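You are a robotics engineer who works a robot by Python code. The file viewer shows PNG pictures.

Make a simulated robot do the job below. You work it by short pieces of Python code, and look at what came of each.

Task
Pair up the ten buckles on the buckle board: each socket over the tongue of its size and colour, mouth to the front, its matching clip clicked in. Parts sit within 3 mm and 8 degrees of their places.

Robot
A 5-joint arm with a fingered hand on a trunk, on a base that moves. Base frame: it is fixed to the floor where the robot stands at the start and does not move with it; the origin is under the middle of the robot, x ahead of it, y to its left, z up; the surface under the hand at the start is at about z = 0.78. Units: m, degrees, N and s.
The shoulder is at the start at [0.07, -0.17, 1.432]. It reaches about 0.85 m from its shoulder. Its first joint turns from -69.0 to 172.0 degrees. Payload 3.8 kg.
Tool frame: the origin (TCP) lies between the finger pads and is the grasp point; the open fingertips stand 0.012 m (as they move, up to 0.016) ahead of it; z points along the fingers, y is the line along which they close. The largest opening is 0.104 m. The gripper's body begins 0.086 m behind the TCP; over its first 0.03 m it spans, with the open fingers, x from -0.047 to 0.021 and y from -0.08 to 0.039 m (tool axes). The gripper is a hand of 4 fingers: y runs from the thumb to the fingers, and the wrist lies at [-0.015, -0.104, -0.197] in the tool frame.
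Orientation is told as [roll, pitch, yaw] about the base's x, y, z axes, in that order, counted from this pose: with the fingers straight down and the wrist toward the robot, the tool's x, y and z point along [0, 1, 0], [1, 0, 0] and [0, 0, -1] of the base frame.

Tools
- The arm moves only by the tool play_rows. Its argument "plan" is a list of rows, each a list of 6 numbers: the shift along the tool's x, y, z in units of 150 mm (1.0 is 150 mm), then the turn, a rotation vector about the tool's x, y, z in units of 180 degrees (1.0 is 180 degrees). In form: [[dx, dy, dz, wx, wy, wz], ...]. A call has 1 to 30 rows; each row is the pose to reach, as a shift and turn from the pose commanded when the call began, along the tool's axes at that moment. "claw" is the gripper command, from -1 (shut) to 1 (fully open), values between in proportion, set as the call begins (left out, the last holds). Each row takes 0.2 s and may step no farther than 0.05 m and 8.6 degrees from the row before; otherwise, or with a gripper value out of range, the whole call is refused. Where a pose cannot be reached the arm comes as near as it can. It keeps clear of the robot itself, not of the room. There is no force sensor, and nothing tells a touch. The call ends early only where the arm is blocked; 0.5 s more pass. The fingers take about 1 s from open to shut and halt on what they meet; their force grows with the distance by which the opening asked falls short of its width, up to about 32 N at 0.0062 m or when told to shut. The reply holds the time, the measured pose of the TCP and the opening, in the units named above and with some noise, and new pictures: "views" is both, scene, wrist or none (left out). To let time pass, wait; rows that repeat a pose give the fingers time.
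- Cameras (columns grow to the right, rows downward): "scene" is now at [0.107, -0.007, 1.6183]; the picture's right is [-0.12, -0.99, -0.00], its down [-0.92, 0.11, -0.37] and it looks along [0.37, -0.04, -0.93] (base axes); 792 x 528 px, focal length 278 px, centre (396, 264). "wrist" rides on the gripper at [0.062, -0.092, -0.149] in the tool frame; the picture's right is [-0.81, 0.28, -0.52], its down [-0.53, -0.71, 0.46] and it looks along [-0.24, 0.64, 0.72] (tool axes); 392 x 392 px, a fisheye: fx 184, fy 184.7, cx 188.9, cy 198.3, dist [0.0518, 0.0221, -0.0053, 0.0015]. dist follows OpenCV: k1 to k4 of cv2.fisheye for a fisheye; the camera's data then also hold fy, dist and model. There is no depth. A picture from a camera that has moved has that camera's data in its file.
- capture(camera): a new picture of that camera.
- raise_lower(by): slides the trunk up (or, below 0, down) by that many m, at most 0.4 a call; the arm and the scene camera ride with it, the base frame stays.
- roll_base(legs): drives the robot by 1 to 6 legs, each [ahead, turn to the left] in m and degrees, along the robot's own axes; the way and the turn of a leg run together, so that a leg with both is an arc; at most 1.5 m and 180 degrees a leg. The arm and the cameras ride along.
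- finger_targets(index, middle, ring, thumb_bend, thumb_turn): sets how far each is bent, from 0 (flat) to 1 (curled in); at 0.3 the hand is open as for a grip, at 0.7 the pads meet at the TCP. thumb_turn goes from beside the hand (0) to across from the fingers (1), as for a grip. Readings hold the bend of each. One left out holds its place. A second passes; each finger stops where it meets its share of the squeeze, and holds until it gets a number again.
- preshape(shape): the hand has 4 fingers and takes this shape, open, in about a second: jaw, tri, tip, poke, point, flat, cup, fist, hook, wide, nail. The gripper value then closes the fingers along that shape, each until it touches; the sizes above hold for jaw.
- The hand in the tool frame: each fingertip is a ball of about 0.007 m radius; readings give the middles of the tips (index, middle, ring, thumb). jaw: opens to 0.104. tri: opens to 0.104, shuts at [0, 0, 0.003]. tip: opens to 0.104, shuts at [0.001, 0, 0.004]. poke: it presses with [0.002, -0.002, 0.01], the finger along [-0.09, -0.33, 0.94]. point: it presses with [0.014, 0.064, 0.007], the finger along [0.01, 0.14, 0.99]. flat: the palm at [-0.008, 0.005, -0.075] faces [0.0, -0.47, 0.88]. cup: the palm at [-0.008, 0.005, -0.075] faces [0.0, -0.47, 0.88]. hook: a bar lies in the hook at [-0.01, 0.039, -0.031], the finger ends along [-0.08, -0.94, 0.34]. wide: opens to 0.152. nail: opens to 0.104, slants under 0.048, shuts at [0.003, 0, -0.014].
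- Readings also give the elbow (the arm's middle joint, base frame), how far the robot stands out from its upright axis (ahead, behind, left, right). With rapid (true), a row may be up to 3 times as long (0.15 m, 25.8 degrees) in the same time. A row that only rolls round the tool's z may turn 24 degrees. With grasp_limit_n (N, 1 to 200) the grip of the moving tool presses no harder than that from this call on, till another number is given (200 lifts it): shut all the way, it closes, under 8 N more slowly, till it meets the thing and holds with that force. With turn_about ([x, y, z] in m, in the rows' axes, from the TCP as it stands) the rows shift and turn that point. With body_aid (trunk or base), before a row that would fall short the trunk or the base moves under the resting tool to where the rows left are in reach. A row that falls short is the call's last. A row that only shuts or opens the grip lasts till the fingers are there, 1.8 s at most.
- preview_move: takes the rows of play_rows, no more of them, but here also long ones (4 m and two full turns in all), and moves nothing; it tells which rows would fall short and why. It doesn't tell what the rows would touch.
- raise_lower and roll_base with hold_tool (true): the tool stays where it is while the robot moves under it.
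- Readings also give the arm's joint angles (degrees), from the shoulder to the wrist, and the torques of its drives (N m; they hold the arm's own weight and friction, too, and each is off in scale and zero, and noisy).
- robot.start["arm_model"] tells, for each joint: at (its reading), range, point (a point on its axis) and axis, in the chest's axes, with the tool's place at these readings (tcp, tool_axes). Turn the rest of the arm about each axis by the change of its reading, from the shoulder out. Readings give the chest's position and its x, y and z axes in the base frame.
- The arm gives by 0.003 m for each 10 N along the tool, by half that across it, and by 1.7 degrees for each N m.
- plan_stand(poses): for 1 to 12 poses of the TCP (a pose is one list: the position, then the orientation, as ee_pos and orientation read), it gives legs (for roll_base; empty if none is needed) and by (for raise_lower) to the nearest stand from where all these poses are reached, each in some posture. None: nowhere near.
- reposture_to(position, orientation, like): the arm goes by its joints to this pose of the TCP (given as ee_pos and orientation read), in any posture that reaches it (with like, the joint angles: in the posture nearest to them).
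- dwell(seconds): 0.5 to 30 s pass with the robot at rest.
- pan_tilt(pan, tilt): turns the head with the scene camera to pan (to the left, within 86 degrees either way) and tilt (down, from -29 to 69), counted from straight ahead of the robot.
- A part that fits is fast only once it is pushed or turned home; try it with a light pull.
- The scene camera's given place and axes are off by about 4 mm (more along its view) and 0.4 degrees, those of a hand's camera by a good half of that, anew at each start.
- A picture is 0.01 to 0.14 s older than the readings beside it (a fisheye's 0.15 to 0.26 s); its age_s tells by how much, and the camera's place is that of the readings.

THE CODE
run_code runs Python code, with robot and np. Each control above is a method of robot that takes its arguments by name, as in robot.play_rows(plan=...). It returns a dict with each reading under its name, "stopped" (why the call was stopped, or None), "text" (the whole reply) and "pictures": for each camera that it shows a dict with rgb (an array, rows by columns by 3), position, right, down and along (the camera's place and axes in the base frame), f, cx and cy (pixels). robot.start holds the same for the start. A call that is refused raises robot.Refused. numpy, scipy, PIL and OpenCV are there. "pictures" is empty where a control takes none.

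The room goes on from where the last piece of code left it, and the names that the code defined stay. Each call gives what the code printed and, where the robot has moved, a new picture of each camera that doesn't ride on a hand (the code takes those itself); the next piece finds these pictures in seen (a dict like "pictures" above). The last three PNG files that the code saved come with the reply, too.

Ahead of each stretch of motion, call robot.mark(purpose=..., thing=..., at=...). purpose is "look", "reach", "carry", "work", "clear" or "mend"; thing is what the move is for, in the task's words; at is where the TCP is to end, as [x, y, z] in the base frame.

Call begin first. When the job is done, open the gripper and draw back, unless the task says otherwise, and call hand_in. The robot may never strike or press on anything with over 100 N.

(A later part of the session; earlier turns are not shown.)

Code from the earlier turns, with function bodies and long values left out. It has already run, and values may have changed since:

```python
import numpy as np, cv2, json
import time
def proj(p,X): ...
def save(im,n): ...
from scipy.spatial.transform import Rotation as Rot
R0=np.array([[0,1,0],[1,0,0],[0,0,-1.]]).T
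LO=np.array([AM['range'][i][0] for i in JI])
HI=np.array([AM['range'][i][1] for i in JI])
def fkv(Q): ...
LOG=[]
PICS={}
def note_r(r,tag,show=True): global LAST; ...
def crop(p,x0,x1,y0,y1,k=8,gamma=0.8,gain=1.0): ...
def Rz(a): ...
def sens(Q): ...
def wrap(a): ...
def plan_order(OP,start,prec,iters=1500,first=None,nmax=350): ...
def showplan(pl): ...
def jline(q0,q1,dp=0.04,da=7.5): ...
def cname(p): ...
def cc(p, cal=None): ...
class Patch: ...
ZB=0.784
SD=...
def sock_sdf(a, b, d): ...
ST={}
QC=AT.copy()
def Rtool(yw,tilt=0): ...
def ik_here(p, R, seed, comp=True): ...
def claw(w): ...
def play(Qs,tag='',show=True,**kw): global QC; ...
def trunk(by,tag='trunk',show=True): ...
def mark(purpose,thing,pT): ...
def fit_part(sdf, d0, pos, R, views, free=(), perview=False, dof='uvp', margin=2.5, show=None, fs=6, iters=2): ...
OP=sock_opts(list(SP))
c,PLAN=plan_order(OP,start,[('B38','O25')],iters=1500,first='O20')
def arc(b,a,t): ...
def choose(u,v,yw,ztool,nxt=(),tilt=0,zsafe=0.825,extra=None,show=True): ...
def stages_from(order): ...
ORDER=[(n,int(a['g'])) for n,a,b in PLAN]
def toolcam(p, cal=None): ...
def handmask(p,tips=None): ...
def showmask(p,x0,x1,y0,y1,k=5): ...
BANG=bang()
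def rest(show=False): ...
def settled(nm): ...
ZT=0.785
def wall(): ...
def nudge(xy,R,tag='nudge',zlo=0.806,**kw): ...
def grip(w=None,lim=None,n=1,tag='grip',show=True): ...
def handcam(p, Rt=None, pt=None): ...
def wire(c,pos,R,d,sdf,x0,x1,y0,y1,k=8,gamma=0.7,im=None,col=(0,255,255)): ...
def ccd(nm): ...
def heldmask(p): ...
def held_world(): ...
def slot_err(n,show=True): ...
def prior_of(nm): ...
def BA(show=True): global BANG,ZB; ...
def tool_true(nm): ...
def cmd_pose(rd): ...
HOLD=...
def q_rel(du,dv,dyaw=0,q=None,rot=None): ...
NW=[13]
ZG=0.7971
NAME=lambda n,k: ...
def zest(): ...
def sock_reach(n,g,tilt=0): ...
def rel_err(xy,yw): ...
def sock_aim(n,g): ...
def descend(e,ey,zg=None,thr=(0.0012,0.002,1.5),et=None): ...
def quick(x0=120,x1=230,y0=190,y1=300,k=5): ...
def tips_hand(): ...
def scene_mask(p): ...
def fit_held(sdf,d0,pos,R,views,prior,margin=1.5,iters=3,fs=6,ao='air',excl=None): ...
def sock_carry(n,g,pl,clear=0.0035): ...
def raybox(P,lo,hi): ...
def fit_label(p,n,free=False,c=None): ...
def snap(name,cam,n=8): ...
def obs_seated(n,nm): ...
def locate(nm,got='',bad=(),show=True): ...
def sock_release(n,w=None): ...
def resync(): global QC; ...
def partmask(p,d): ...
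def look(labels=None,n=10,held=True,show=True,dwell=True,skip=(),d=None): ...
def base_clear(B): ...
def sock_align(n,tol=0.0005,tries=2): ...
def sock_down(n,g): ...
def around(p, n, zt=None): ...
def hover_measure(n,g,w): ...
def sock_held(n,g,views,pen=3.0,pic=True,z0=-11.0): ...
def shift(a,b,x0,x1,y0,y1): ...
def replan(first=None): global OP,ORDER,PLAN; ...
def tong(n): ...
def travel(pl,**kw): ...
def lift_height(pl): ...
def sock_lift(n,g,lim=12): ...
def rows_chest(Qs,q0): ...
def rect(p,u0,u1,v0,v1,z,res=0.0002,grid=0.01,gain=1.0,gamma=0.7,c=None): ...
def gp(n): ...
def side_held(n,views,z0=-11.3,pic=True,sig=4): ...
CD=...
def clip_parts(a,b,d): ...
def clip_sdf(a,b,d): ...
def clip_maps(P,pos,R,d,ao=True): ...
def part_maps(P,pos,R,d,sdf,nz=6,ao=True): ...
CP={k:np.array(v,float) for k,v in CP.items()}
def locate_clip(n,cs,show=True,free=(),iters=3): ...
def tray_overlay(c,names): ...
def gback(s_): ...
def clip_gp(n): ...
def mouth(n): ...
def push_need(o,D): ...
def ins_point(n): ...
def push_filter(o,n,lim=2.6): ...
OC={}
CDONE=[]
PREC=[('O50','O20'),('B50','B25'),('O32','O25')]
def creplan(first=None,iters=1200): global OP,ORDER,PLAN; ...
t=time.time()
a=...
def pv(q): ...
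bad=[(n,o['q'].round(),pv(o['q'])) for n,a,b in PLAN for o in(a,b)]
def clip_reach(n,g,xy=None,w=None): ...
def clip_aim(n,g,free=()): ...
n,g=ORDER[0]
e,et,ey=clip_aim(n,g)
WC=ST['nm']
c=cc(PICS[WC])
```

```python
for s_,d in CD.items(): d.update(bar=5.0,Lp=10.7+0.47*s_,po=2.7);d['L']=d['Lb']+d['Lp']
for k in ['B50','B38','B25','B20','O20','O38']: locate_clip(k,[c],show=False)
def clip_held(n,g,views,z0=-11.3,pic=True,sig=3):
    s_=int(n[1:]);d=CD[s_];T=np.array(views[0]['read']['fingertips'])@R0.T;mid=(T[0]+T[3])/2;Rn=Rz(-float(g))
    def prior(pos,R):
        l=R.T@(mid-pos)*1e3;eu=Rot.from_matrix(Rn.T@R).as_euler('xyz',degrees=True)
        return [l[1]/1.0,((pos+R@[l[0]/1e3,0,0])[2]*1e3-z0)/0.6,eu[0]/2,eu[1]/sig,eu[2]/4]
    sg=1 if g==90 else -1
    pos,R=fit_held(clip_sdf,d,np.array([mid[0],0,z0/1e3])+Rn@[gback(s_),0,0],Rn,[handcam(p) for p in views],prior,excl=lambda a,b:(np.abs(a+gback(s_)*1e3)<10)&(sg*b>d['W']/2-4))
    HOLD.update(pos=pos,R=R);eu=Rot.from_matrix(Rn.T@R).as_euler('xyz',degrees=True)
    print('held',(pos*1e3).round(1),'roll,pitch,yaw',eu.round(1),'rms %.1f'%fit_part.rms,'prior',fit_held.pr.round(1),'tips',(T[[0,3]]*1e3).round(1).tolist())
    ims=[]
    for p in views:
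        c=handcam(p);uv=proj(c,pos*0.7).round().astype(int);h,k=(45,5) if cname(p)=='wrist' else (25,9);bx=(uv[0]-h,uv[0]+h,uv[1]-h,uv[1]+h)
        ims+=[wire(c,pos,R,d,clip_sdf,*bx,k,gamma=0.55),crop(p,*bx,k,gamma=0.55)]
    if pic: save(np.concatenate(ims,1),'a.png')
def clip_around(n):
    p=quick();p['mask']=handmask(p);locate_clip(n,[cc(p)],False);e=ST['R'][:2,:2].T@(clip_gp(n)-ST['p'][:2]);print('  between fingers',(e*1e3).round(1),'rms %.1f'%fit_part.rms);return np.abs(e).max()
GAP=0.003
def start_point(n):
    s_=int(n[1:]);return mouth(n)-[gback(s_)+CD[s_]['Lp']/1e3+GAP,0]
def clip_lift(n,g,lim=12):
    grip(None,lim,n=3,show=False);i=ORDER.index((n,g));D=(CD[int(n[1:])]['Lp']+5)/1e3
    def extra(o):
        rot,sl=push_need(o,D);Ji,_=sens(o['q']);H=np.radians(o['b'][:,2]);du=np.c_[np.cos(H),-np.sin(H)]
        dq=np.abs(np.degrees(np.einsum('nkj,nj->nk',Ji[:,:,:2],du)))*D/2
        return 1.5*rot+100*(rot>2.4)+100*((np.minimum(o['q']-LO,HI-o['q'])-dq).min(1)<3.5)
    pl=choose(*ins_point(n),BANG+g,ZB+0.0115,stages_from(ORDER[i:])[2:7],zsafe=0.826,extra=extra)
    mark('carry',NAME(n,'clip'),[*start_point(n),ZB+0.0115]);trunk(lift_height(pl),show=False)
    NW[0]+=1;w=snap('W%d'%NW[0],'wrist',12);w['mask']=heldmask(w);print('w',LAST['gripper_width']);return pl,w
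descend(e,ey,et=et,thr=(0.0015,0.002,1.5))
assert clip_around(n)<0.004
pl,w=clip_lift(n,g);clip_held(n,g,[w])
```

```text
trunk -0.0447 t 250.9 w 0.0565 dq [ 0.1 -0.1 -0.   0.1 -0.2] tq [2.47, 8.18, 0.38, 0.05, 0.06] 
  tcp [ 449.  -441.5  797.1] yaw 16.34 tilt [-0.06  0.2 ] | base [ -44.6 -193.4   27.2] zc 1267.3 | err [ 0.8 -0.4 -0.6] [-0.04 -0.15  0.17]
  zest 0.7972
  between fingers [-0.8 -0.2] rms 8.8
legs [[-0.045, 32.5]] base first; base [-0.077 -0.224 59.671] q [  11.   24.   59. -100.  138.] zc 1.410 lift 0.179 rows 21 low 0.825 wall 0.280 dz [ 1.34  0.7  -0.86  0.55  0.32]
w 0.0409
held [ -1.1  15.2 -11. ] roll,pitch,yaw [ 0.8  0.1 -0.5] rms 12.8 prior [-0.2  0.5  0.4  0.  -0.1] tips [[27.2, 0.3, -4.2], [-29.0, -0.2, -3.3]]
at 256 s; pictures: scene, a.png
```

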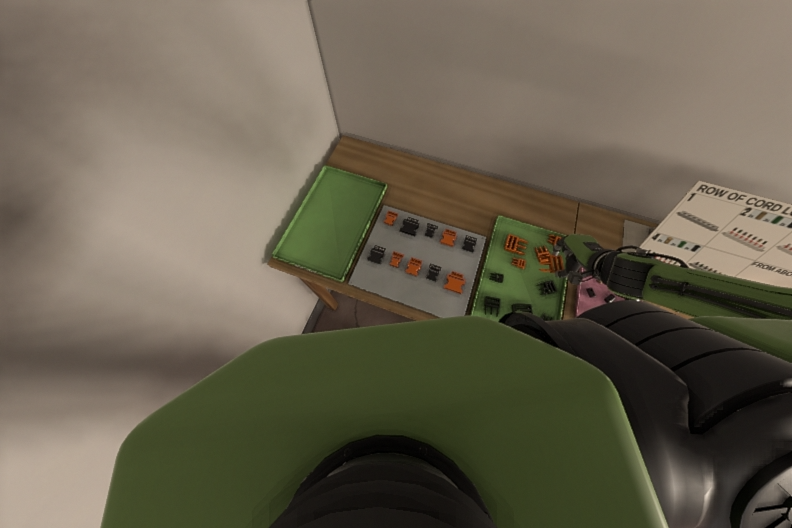

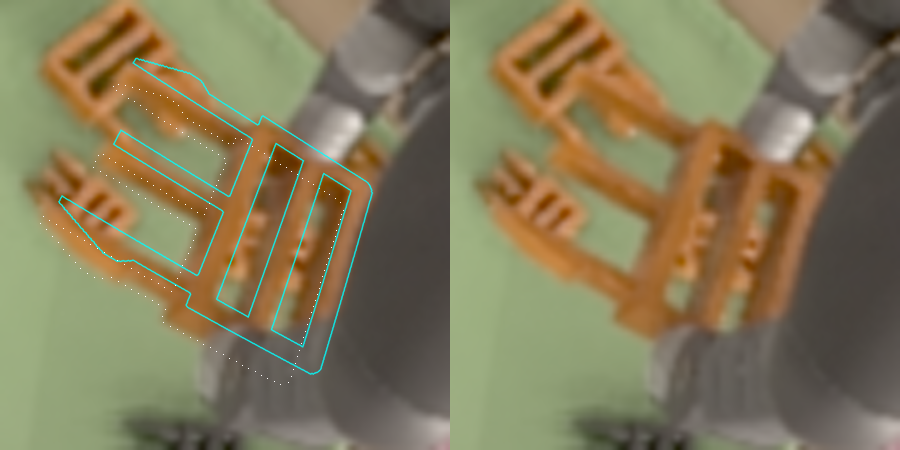

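```python
import inspect
save(crop(w,100,300,130,330,5,gamma=0.6),'a.png')
```

```text
at 256 s; pictures: a.png
```

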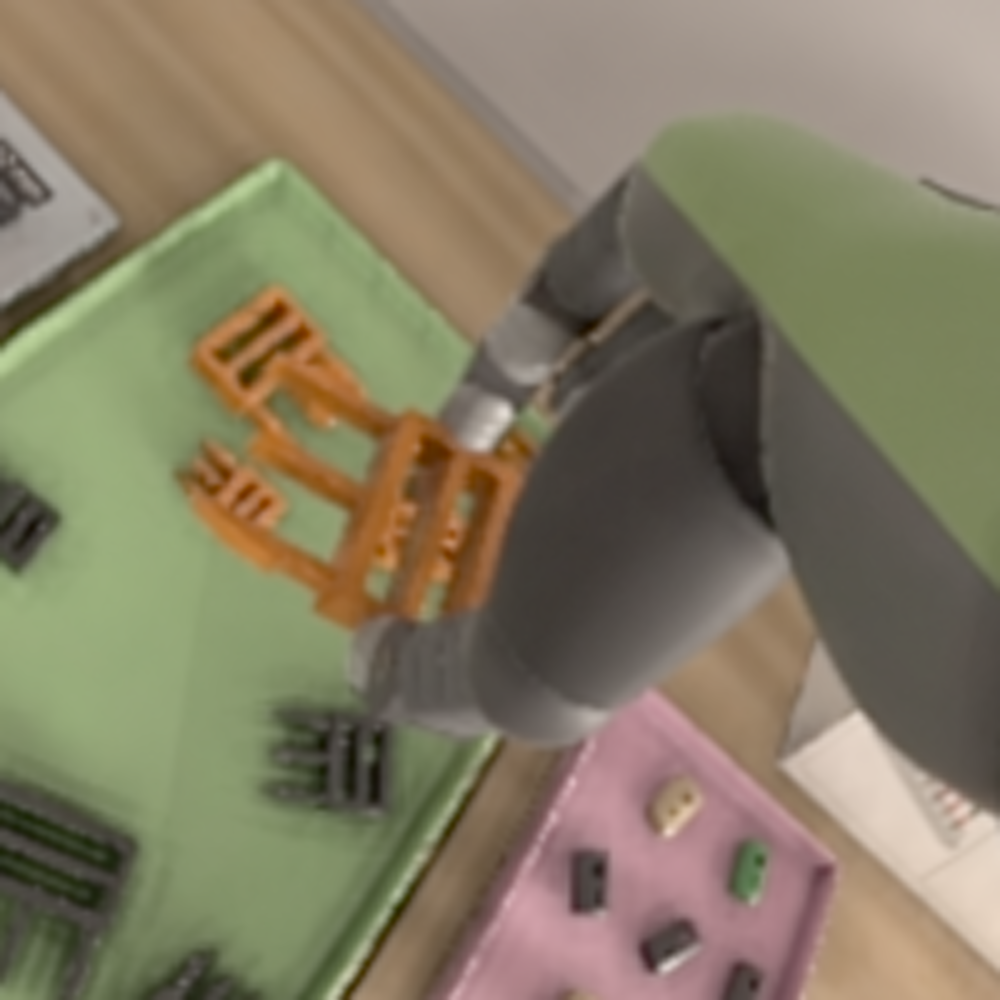

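```python
GAP=0.005
EB=np.array([np.cos(np.radians(BANG)),np.sin(np.radians(BANG))])
def clip_carry(n,g,pl,clear=0.004):
    d=CD[int(n[1:])]
    ey=wrap(np.degrees(np.arctan2(HOLD['R'][1,0],HOLD['R'][0,0]))+g);pl['yw']=BANG+g-ey
    xy=mouth(n)-(d['Lp']/1e3+GAP)*EB-(Rz(pl['yw'])@HOLD['pos'])[:2];pl['u'],pl['v']=xy
    travel(pl,show=False)
    if pl['order']=='arm':
        q,z=ik_here(xy,Rtool(pl['yw']),QC,comp=False);play([q],'nudge',show=False)
    trunk(ZB+clear-HOLD['pos'][2]-zest(),show=False);print('aim',(xy*1e3).round(1),'tcp',(ST['p']*1e3).round(1),'q',QC.round(1),'w',LAST['gripper_width'])
print(n,g,HOLD['pos'],mouth(n))
clip_carry(n,g,pl,clear=0.006)
p=look(d=CD[38],skip=('B25',))
clip_held(n,g,[p])
save(crop(p,60,260,120,320,5,gamma=0.6),'b.png')
```

```text
O38 270 [-0.00105705  0.01518415 -0.01102671] [ 0.50127568 -0.1642704 ]
  landed off [ 0.3 -0.1  0.1]
aim [ 452.6 -165.8] tcp [ 452.  -165.7  811. ] q [   7.3   23.2   65.  -102.8  139.6] w 0.0403
W75 ['B20', 'O38', 'B32'] [] tcp [ 452.1 -164.7  810.6] yaw -89.09 -read [ 0.1  0.7 -0.2] -cmd [-0.2  0.7  0.7]
held [ -0.9  16.6 -11.3] roll,pitch,yaw [-0.  0.  0.] rms 0.3 prior [-0. -0. -0.  0.  0.] tips [[27.2, 0.3, -4.2], [-29.0, -0.2, -3.3]]
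at 264 s; pictures: scene, a.png, b.png
```

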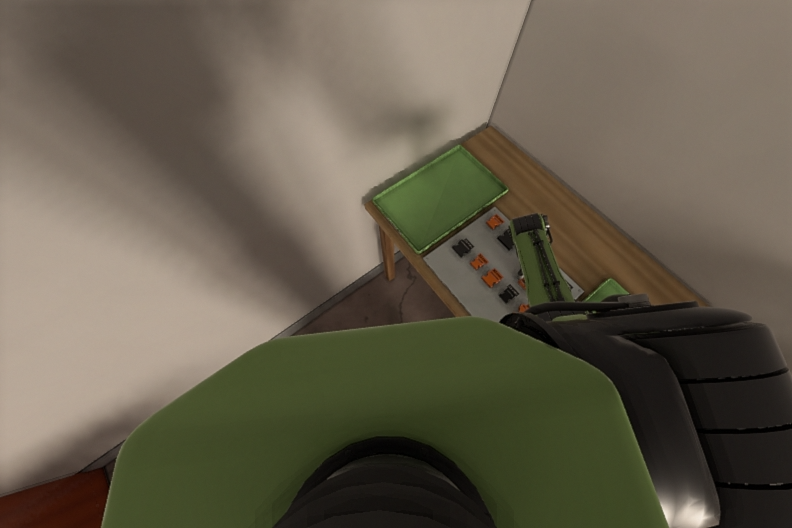

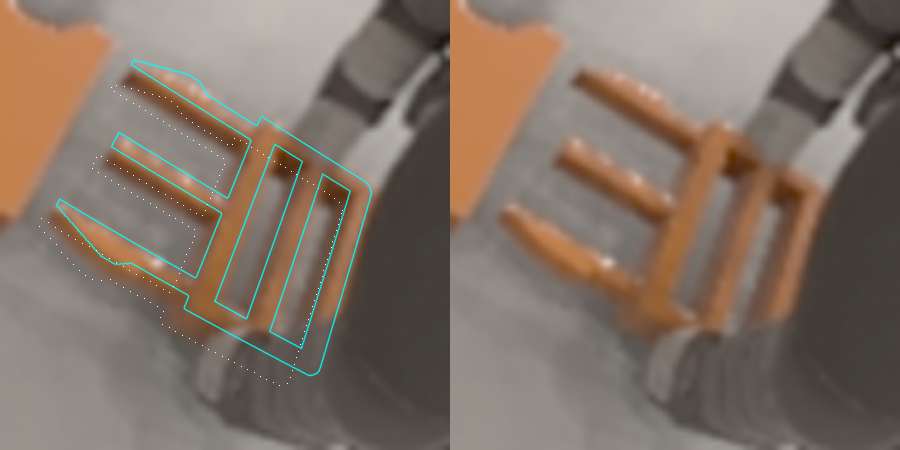

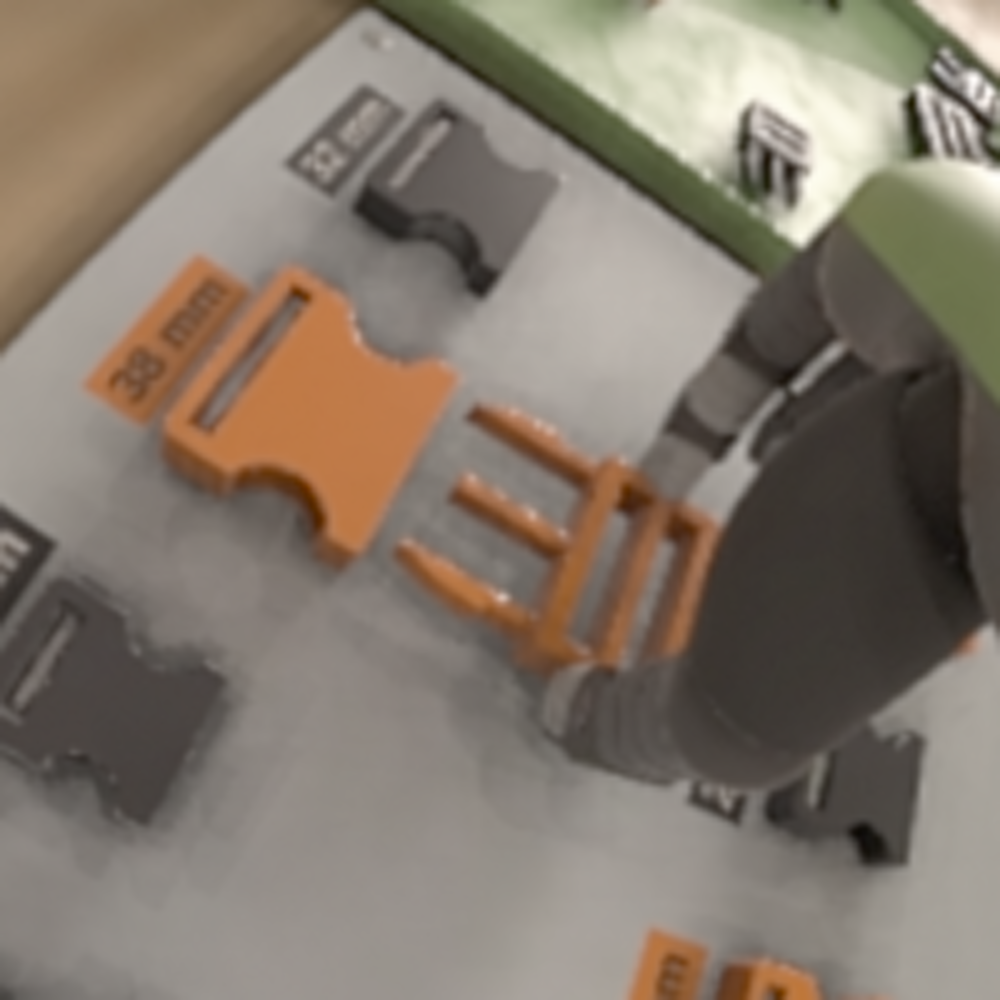

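```python
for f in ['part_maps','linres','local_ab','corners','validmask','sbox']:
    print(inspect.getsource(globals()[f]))
import types
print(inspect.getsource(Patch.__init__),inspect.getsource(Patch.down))
p['mask']=heldmask(p);clip_held(n,g,[p])
```

```text
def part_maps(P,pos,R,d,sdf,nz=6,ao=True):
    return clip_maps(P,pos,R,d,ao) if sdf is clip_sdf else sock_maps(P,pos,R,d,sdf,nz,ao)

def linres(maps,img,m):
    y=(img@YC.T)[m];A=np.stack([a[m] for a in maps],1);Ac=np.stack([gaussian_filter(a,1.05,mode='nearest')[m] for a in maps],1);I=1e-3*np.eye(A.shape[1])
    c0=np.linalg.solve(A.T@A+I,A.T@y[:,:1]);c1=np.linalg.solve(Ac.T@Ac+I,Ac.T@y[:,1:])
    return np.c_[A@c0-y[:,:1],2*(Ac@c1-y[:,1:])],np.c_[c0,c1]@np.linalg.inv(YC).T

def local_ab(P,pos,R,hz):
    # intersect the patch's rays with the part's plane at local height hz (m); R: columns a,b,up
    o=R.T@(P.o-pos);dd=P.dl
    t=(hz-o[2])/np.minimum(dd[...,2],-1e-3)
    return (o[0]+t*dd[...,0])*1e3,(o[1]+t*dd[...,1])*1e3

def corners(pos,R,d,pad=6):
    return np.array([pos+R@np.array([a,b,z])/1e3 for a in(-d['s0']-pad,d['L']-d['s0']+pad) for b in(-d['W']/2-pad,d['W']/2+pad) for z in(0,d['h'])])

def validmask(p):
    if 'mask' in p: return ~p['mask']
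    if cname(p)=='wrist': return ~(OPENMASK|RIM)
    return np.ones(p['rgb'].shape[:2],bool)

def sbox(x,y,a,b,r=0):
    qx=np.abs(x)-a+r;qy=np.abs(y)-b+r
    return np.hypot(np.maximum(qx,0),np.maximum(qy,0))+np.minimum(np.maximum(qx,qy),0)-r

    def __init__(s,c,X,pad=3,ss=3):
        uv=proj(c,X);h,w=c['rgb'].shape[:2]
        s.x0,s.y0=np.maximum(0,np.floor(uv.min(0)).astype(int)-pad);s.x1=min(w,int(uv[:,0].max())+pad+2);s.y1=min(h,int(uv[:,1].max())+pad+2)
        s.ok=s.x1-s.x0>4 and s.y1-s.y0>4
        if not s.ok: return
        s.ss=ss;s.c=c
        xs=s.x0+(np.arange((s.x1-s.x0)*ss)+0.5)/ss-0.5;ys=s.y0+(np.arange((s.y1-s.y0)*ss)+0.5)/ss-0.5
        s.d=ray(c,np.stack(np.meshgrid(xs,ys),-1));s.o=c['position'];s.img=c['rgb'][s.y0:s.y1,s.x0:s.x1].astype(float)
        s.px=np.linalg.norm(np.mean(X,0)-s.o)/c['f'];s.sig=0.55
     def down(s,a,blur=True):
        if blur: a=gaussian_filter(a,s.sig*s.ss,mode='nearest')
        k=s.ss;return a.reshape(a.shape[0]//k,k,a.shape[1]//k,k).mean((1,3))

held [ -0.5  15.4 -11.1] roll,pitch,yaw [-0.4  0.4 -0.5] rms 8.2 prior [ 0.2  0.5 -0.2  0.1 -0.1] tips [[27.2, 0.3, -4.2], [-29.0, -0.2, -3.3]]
at 264 s; pictures: a.png
```

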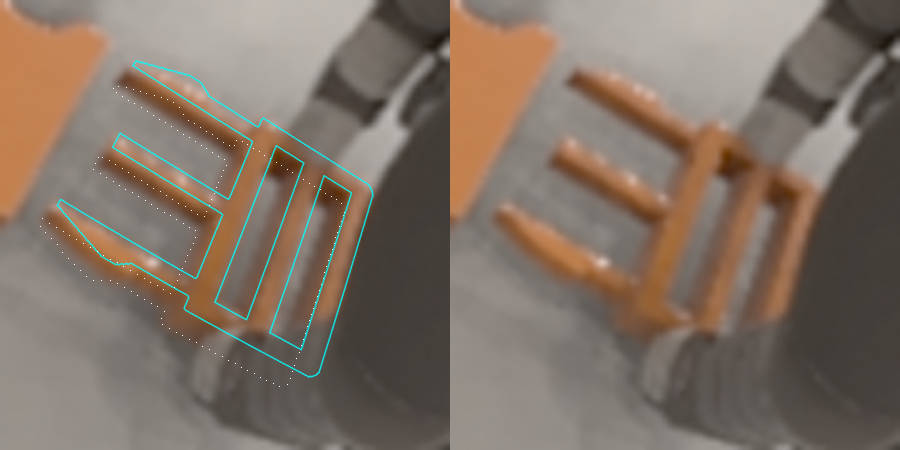

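```python
def sock_here(n,p,dof='uvp',show=True):
    # the socket's pose from this picture, in the same (label-corrected) frame as the hand
    d=SD[int(n[1:])];c=ccd(ST['nm']);c['mask']=heldmask(p)|partmask(p,CD[int(n[1:])])
    pos,R,_=fit_part(sock_sdf,d,np.r_[tong(n),ZB],Rz(180+BANG),[c],margin=1.5,dof=dof,iters=3)[0]
    m=pos+R@np.array([d['L']-d['s0'],0,0])/1e3;ang=wrap(np.degrees(np.arctan2(R[1,0],R[0,0]))-180)
    if show: print('  socket: slot off tongue',((pos[:2]-tong(n))*1e3).round(1),'mouth',(m*1e3).round(1),'dir %.1f'%ang,'rms %.1f'%fit_part.rms)
    return pos,R,m,ang,c
pos,R,m,ang,c=sock_here(n,p)
cpos,cR=held_world();tip=cpos+cR@[CD[38]['Lp']/1e3,0,0]
print('clip shoulder',(cpos*1e3).round(1),'tips',(tip*1e3).round(1),'dir %.1f'%np.degrees(np.arctan2(cR[1,0],cR[0,0])),'zest',zest())
im=wire(c,pos,R,SD[38],sock_sdf,80,220,160,270,8,gamma=0.6);im=wire(c,cpos,cR,CD[38],clip_sdf,80,220,160,270,8,im=im,col=(0,255,0));save(im,'a.png')
print(sens(QC[None])[1].round(3))
```

```text
  socket: slot off tongue [0.1 0.1] mouth [ 501.4 -164.3  792.9] dir 0.5 rms 4.4
clip shoulder [ 467.5 -164.   799.5] tips [ 496.  -163.8  799.3] dir 0.4 zest 0.8105760947569755
[[ 1.285  0.946 -0.95   0.532  0.364]]
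at 264 s; pictures: a.png
```

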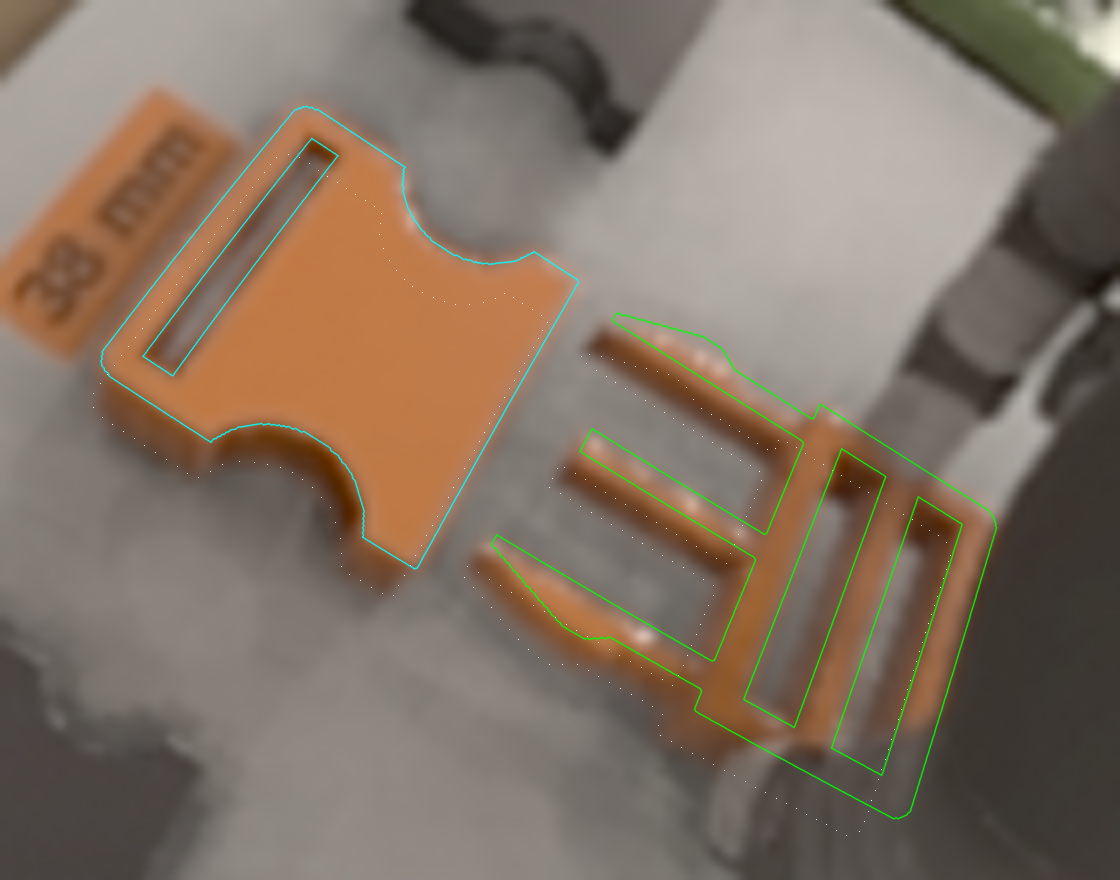

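```python
def line_q(dps,dyaw=0,q0=None,pt=None,wr=(1,1,1)):
    # joint path that shifts the point pt (hand frame) by the table-frame steps dps, the orientation held as well as five joints can
    q0=QC if q0 is None else q0;pt=R0.T@(HOLD['pos'] if pt is None else np.array(pt));P,R,_,_=fkv(q0);Hh=Rz(ST['base'][2]).T
    X0=P[0]+R[0]@pt;out=[];q=q0.copy();dyaw=np.broadcast_to(dyaw,len(dps));worst=0
    for dp,dy in zip(dps,dyaw):
        Xt=X0+Hh@np.array(dp,float);Rt=Rz(float(dy))@R[0]
        for it in range(12):
            Pn,Rn,pts,axs=fkv(q);X=Pn[0]+Rn[0]@pt;er=Rot.from_matrix(Rt@Rn[0].T).as_rotvec()
            W=np.diag(wr)@Hh.T
            J=np.vstack([np.cross(axs[0],X-pts[0]).T/2e-5,W@axs[0].T/0.01]);q=q+np.degrees(np.linalg.lstsq(J,np.r_[(Xt-X)/2e-5,W@er/0.01],rcond=None)[0])
        out.append(q.copy());line_q.rot=np.degrees(-Hh.T@er);worst=max(worst,np.linalg.norm(Xt-X))
    assert worst<2e-4,worst
    return np.array(out)
def clip_state(n,g,p,show=True,pic=True):
    d=CD[int(n[1:])];pos,R,m,ang,c=sock_here(n,p,show=show);cpos,cR=held_world();tip=cpos+cR@[d['Lp']/1e3,0,0];e=np.array([np.cos(np.radians(ang)),np.sin(np.radians(ang))]);nrm=np.array([-e[1],e[0]])
    S=dict(gap=(m-cpos)[:2]@e,side=(m-tip)[:2]@nrm,side0=(m-cpos)[:2]@nrm,dz=ZB-cpos[2],dyaw=ang-np.degrees(np.arctan2(cR[1,0],cR[0,0])),e=e,nrm=nrm,slot=pos[:2]-tong(n))
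    if show: print('  shoulder gap %.1f (prongs %.1f) side tip %.1f shoulder %.1f dz %.1f dyaw %.1f'%(S['gap']*1e3,d['Lp'],S['side']*1e3,S['side0']*1e3,S['dz']*1e3,S['dyaw']))
    if pic:
        uv=proj(c,m).round().astype(int);bx=(uv[0]-55,uv[0]+55,uv[1]-50,uv[1]+50)
        im=wire(c,pos,R,SD[int(n[1:])],sock_sdf,*bx,6,gamma=0.6);im=wire(c,cpos,cR,d,clip_sdf,*bx,6,im=im,col=(0,255,0));save(np.concatenate([im,crop(p,*bx,6,gamma=0.6)],1),'a.png')
    return S
S=clip_state(n,g,p,pic=False)
mark('work',NAME(n,'clip'),[*(mouth(n)-0.015*EB),ZB+0.011])
trunk(S['dz'])
D=S['gap']-CD[38]['Lp']/1e3+0.008
s=np.linspace(0,D,5)[1:];dps=[np.r_[S['e']*x+S['nrm']*S['side']*min(1,x/0.004),0] for x in s]
Qs=line_q(dps);print(line_q.rot,Qs[-1]-QC,robot.preview_move(plan=rows_chest(Qs,QC))['text'][:80])
play(Qs,'push')
p=look(d=CD[38],skip=('B25',));p['mask']=heldmask(p)
save(crop(p,80,220,160,280,8,gamma=0.6),'b.png');print(LAST['fingertips'])
```

```text
socket: slot off tongue [0.1 0.1] mouth [ 501.4 -164.3  792.9] dir 0.5 rms 4.4
  shoulder gap 33.9 (prongs 28.6) side tip -0.6 shoulder -0.6 dz -6.6 dyaw 0.1
trunk -0.0066 t 264.9 w 0.0404 dq [-0.1  0.1  0.5 -0.4 -0.1] tq [6.37, 7.26, 2.69, -0.29, 0.13] 
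  tcp [ 452.6 -164.5  804.4] yaw -88.96 tilt [0.06 0.01] | base [ -77.3 -224.1   59.8] zc 1408.4 | err [0.6 1.1 1.5] [-0.   -0.02  0.14]
[-0.08227421 -0.04507015  0.02686119] [ 1.94688265  0.7420311  -3.34072609  1.52715551 -1.06644569] every row is in reach
fingertips at the last pose, as now bent (base frame): [[0
push t 266.1 w 0.0404 dq [-0.   0.1  0.3 -0.4  0. ] tq [6.84, 7.38, 2.48, -0.1, 0.05] ["joints allow a turn about the tool's z of: [0.0, 0.0]"]
  tcp [ 466.1 -164.8  804.5] yaw -89.05 tilt [0.09 0.2 ] | base [ -77.3 -224.    59.8] zc 1408.5 | err [0.7 1.1 1.4] [-0.11 -0.    0.03]
W76 ['B20', 'O38', 'B32', 'O32'] [] tcp [ 464.9 -165.   804.5] yaw -89.00 -read [-1.2 -0.2 -0. ] -cmd [-0.5  0.9  1.3]
[[0.0003, 0.0272, 0.0042], [-0.0077, -0.0025, -0.0586], [-0.0248, -0.0036, -0.0656], [-0.0003, -0.029, 0.0027]]
at 267 s; pictures: scene, b.png
```

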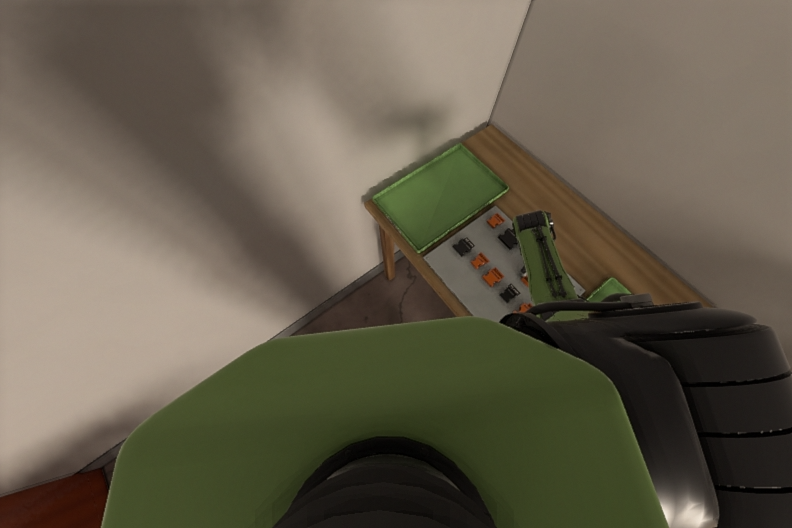

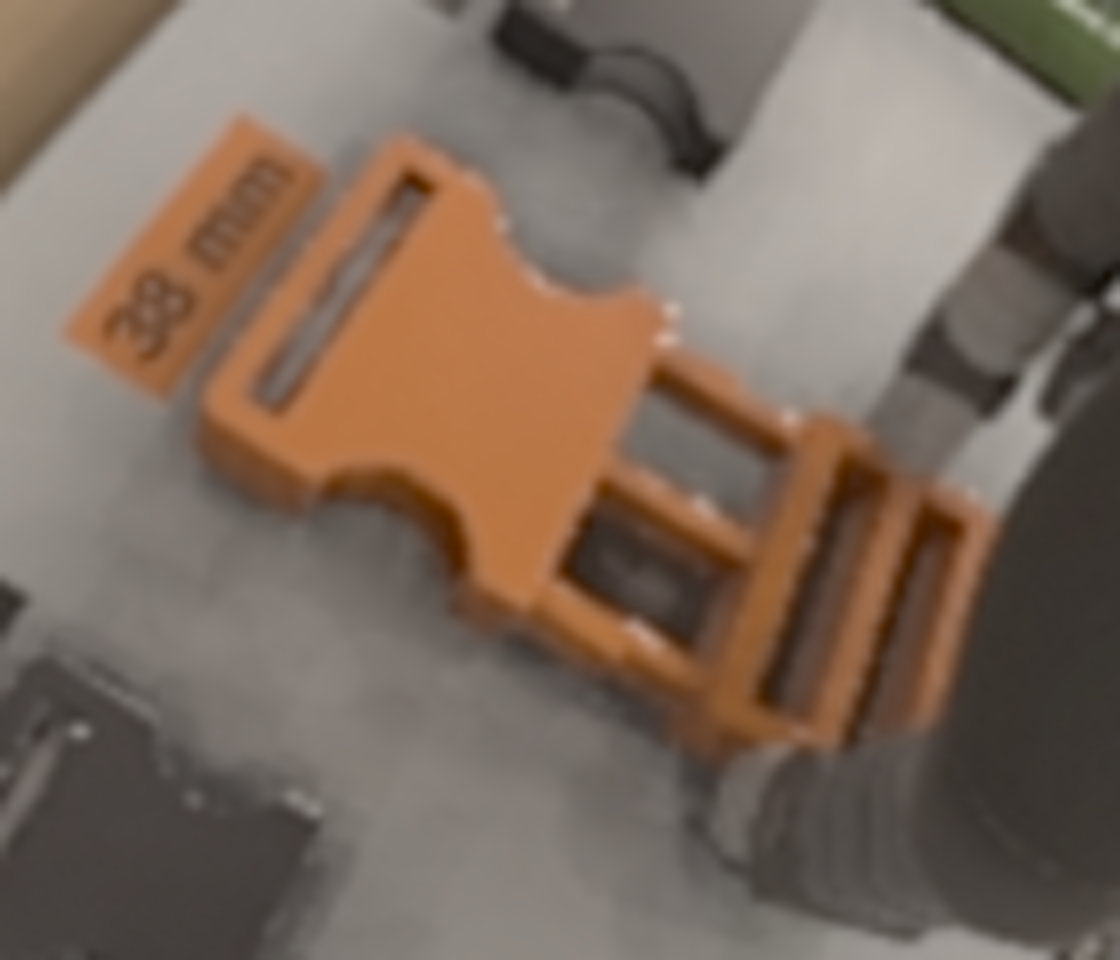

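```python
S=clip_state(n,g,p,pic=False)
D=S['gap']+0.002
s=np.linspace(0,D,8)[1:];dps=[np.r_[EB*x,0] for x in s]
Qs=line_q(dps);print(line_q.rot,Qs[-1]-QC,robot.preview_move(plan=rows_chest(Qs,QC))['text'][:22])
play(Qs,'push')
p=look(d=CD[38],skip=('B25',));p['mask']=heldmask(p)
save(crop(p,100,230,165,285,8,gamma=0.6),'b.png');print(LAST['fingertips'])
```

```text
socket: slot off tongue [0. 0.] mouth [ 501.4 -164.3  792.9] dir 0.4 rms 3.9
  shoulder gap 21.1 (prongs 28.6) side tip -0.2 shoulder -0.2 dz -0.5 dyaw -0.1
[ 0.14166669  0.06435585 -0.03848369] [ 3.81607899  1.19179069 -6.52109259  3.1052653  -1.98308521] every row is in reach

push t 268.2 w 0.0404 dq [-0.3 -0.   0.6 -0.7 -0. ] tq [9.17, 9.32, 3.87, 0.28, 0.14] ["joints allow a turn about the tool's z of: [0.0, 0.0]"]
  tcp [ 486.9 -165.4  804.4] yaw -89.13 tilt [-0.07  0.12] | base [ -77.5 -224.    59.8] zc 1408.5 | err [-1.5  0.4  1.1] [-0.18  0.1  -0.02]
W77 ['B50', 'B20', 'B32', 'O32'] [(('W77', 'B50'), [0.0, -0.6])] tcp [ 486.9 -165.7  804.7] yaw -89.08 -read [-0.6 -0.6  0.3] -cmd [-1.7  0.1  1.5]
[[0.0003, 0.0272, 0.0042], [-0.0077, -0.0025, -0.0586], [-0.0248, -0.0036, -0.0656], [-0.0003, -0.0287, 0.0025]]
at 269 s; pictures: scene, b.png
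```

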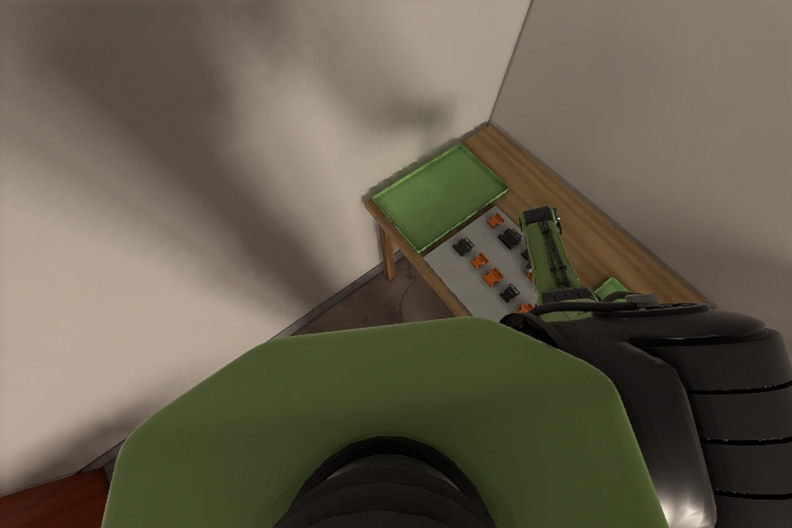

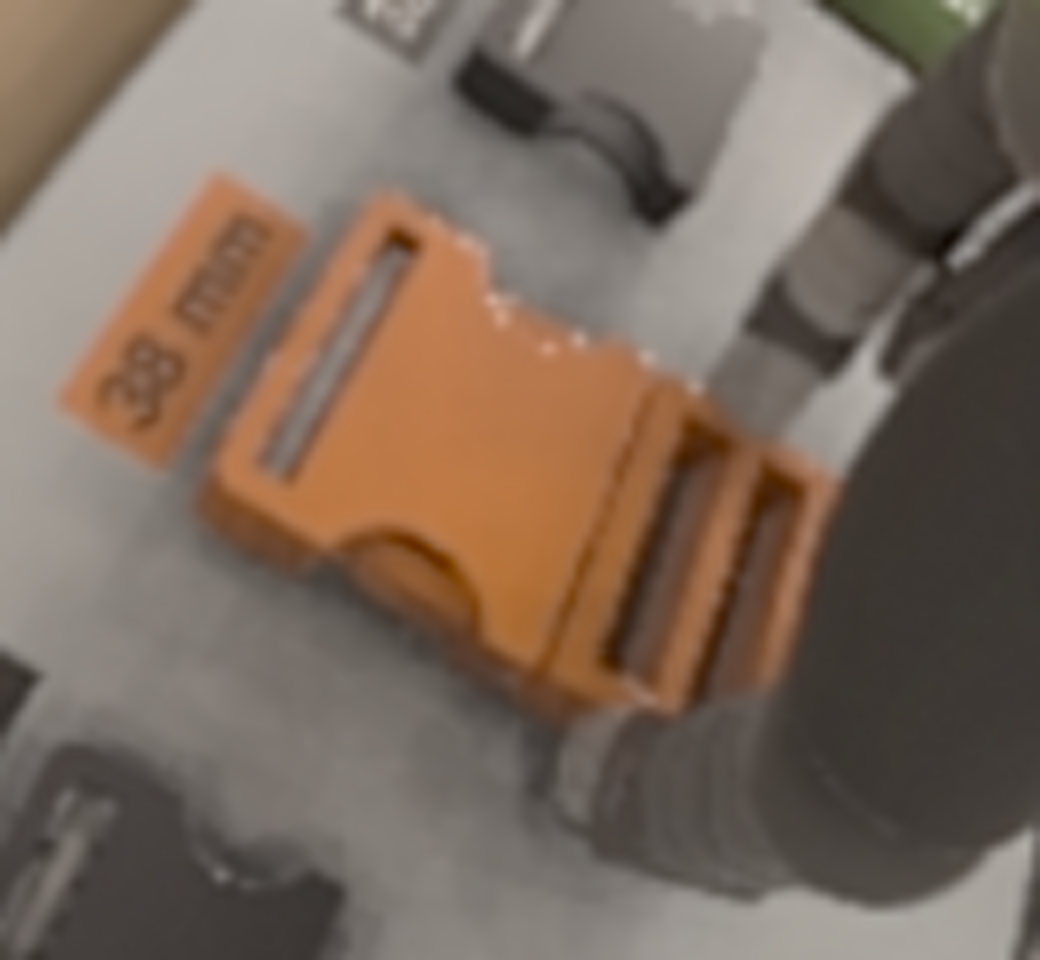

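```python
def seam(n,p,show=True,pic='a.png',nm=None):
    # rectified top view of socket and clip and the brightness profile along their axis
    s_=int(n[1:]);d=SD[s_];c=ccd(nm or ST['nm']);m=mouth(n);z=ZB+d['h']/1e3
    a=np.arange(-d['L']-3,CD[s_]['Lb']+3,0.1);b=np.arange(-d['W']/2-4,d['W']/2+4,0.1);A,B=np.meshgrid(a,b,indexing='ij');nr=np.array([-EB[1],EB[0]])
    X=np.concatenate([m-A[...,None]/1e3*EB-B[...,None]/1e3*nr,np.full(A.shape+(1,),z)],-1);uv=proj(c,X.reshape(-1,3)).reshape(A.shape+(2,)).astype(np.float32)
    im=cv2.remap(c['rgb'].astype(np.float32),uv[...,0],uv[...,1],cv2.INTER_CUBIC);pr=im[:,np.abs(b)<d['W']/2-6].mean((1,2))
    return a,pr,im
import matplotlib
a,pr,im=seam(n,p);PR0=(a,pr,im)
print([(round(x,1),round(y)) for x,y in zip(a[::5],pr[::5]) if -4<x<14 or x<-32])
save(255*(im.clip(0,255)/255)**0.6,'a.png')
```

```text
Traceback (most recent call last):
  File "code125", line 8, in <module>
    import matplotlib
ModuleNotFoundError: No module named 'matplotlib'
at 269 s; pictures: none, as the robot has not moved
```

```python
a,pr,im=seam(n,p);PR0=(a,pr,im)
print([(round(float(x),1),round(float(y))) for x,y in zip(a[::5],pr[::5]) if -4<x<14 or x<-32])
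save(255*(im.clip(0,255)/255)**0.6,'a.png')
```

```text
[(-45.8, 62), (-45.3, 59), (-44.8, 57), (-44.3, 57), (-43.8, 61), (-43.3, 69), (-42.8, 78), (-42.3, 85), (-41.8, 89), (-41.3, 91), (-40.8, 90), (-40.3, 89), (-39.8, 84), (-39.3, 76), (-38.8, 69), (-38.3, 65), (-37.8, 69), (-37.3, 75), (-36.8, 78), (-36.3, 76), (-35.8, 68), (-35.3, 59), (-34.8, 59), (-34.3, 67), (-33.8, 78), (-33.3, 87), (-32.8, 90), (-32.3, 90), (-3.8, 75), (-3.3, 75), (-2.8, 75), (-2.3, 75), (-1.8, 74), (-1.3, 71), (-0.8, 65), (-0.3, 55), (0.2, 48), (0.7, 48), (1.2, 53), (1.7, 59), (2.2, 63), (2.7, 64), (3.2, 64), (3.7, 64), (4.2, 63), (4.7, 60), (5.2, 54), (5.7, 44), (6.2, 32), (6.7, 22), (7.2, 15), (7.7, 14), (8.2, 15), (8.7, 20), (9.2, 25), (9.7, 31), (10.2, 35), (10.7, 37), (11.2, 37), (11.7, 36), (12.2, 36), (12.7, 37), (13.2, 41), (13.7, 47)]
at 269 s; pictures: a.png
```

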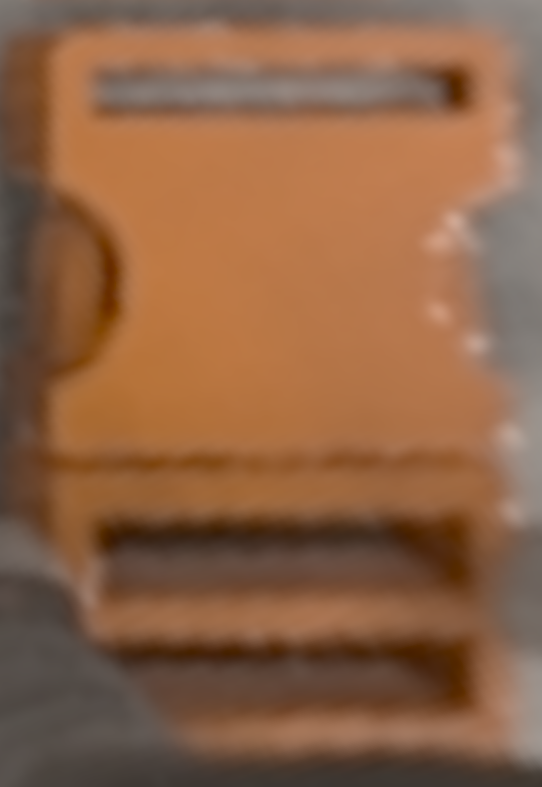

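```python
p75,p76,p77=PICS['W75'],PICS['W76'],PICS['W77']
def handview(p,d):
    c=handcam(p);a=np.arange(-12,d['Lb']+3,0.1);b=np.arange(-d['W']/2-6,d['W']/2+6,0.1);A,B=np.meshgrid(a,b,indexing='ij')
    X=HOLD['pos']+np.stack([-A,-B,np.full(A.shape,d['h'])],-1)@HOLD['R'].T/1e3;uv=proj(c,X.reshape(-1,3)).reshape(A.shape+(2,)).astype(np.float32)
    im=cv2.remap(c['rgb'].astype(np.float32),uv[...,0],uv[...,1],cv2.INTER_CUBIC);return a,(im[...,0]-im[...,2])[:,np.abs(b+4)<d['W']/2-11].mean(1),im
H=[handview(q,CD[38]) for q in (p75,p76,p77)]
save(255*(np.concatenate([h[2] for h in H],1).clip(0,255)/255)**0.6,'a.png')
for h in H:
    a,pr,_=h;gr=np.gradient(pr);from scipy.signal import find_peaks
    print([round(float(a[i]),1) for i in find_peaks(np.abs(gr),height=0.5)[0]])
for d_ in LOG[-8:]: print(d_['tag'],d_['joint torques'],d_['gripper_width'])
```

```text
[0.1, 4.9, 5.1, 9.0, 9.4, 9.7, 10.0, 10.3, 12.7, 13.0, 13.3, 16.8, 17.1, 20.9, 24.9, 28.9]
[1.0, 5.7, 6.0, 6.3, 9.7, 10.0, 10.3, 10.6, 11.0, 11.3, 13.7, 14.1, 18.1, 18.4, 25.6, 29.3, 29.5]
[-0.3, 2.5, 6.3, 6.6, 6.9, 10.0, 10.3, 10.6, 10.9, 11.3, 11.7, 14.1, 14.5, 14.8, 18.5, 18.8, 26.0, 29.8]
arm [7.33, 6.28, 0.29, 3.21, -0.1, -0.45, 0.06] 0.0403
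trunk [7.45, 6.75, 0.52, 3.07, -0.09, -0.45, 0.15] 0.0403
dwell [7.14, 6.7, 0.53, 3.14, -0.01, -0.58, 0.08] 0.0403
trunk [6.37, 7.26, 0.43, 2.69, -0.05, -0.29, 0.13] 0.0404
push [6.84, 7.38, 0.43, 2.48, -0.07, -0.1, 0.05] 0.0404
dwell [6.36, 7.46, 0.38, 2.7, -0.02, -0.19, 0.1] 0.0404
push [9.17, 9.32, 0.47, 3.87, -0.03, 0.28, 0.14] 0.0404
dwell [8.76, 9.01, 0.31, 3.48, -0.05, 0.01, 0.17] 0.0403
at 269 s; pictures: a.png
```

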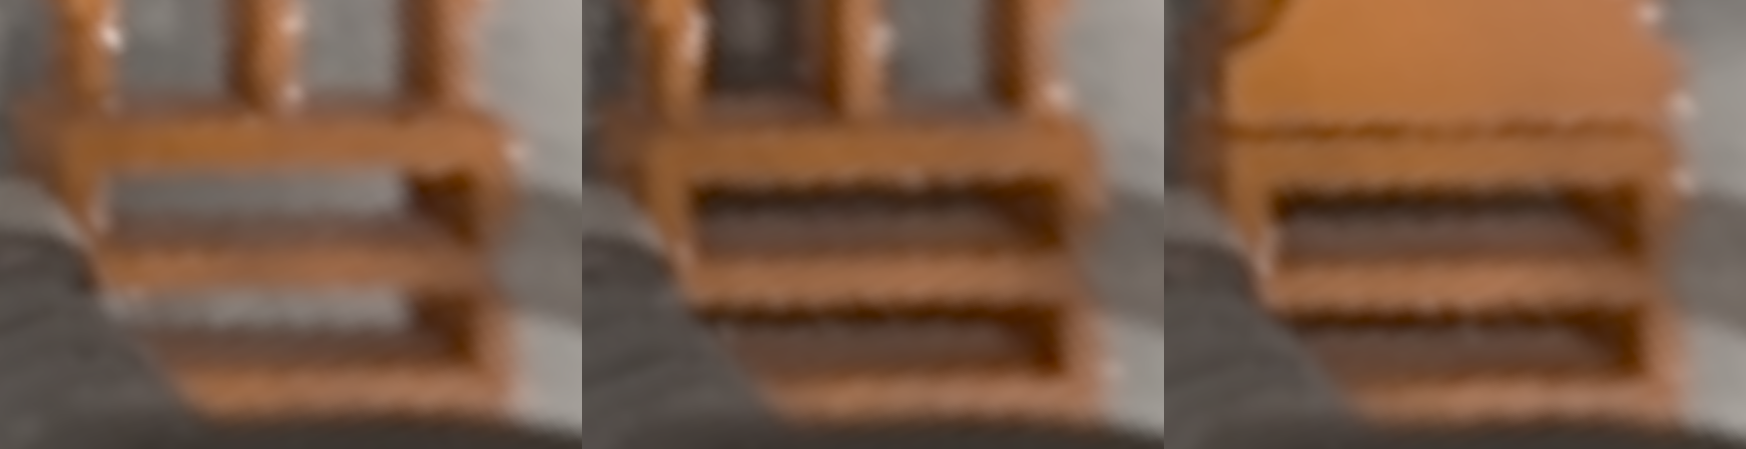

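```python
def push_by(D,rows=2,tag='press'):
    Qs=line_q([np.r_[EB*x,0] for x in np.linspace(0,D,rows+1)[1:]]);return play(Qs,tag)
def seam_report(n,p,prev=None):
    a,pr,im=seam(n,p);print('  profile',[int(y) for x,y in zip(a[::5],pr[::5]) if -2.5<x<9],'back',[int(y) for x,y in zip(a[::5],pr[::5]) if x<a[0]+6])
    ims=[im] if prev is None else [prev[2],im];save(255*(np.concatenate(ims,1).clip(0,255)/255)**0.6,'a.png');return a,pr,im
push_by(0.0025)
p=look(d=CD[38],skip=('B25','B50'));p['mask']=heldmask(p)
print([int(y) for x,y in zip(PR0[0][::5],PR0[1][::5]) if -2.5<x<9]);PR1=seam_report(n,p,PR0);print(LAST['joint torques'])
a,pr,_=handview(p,CD[38]);print([round(float(a[i]),1) for i in find_peaks(np.abs(np.gradient(pr)),height=0.5,distance=15)[0]])
```

```text
press t 269.4 w 0.0399 dq [-0.2 -0.1  0.4 -0.6  0. ] tq [9.4, 11.25, 3.63, 0.62, 0.3] ["joints allow a turn about the tool's z of: [0.0, 0.0]"]
  tcp [ 490.2 -166.4  804.6] yaw -89.09 tilt [-0.11  0.19] | base [ -78.4 -223.9   59.8] zc 1408.6 | err [-0.2 -0.7  0.9] [-0.28  0.16  0.03]
W78 ['B20', 'B32', 'O32'] [] tcp [ 488.7 -165.6  804.7] yaw -89.04 -read [-1.4  0.7  0. ] -cmd [-1.8  0.1  1. ]
[74, 74, 71, 64, 55, 48, 47, 53, 59, 62, 63, 64, 63, 63, 60, 53, 43, 31, 21, 15, 13, 15, 19]
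  profile [69, 68, 65, 60, 56, 55, 57, 59, 61, 61, 61, 61, 60, 55, 46, 34, 22, 14, 11, 12, 15, 21, 26] back [57, 54, 53, 55, 61, 69, 77, 82, 84, 84, 84, 81]
[8.97, 10.86, 0.77, 3.95, -0.06, 0.68, 0.34]
[1.1, 7.4, 11.2, 15.5, 19.5, 26.6, 30.0]
at 270 s; pictures: scene, a.png
```

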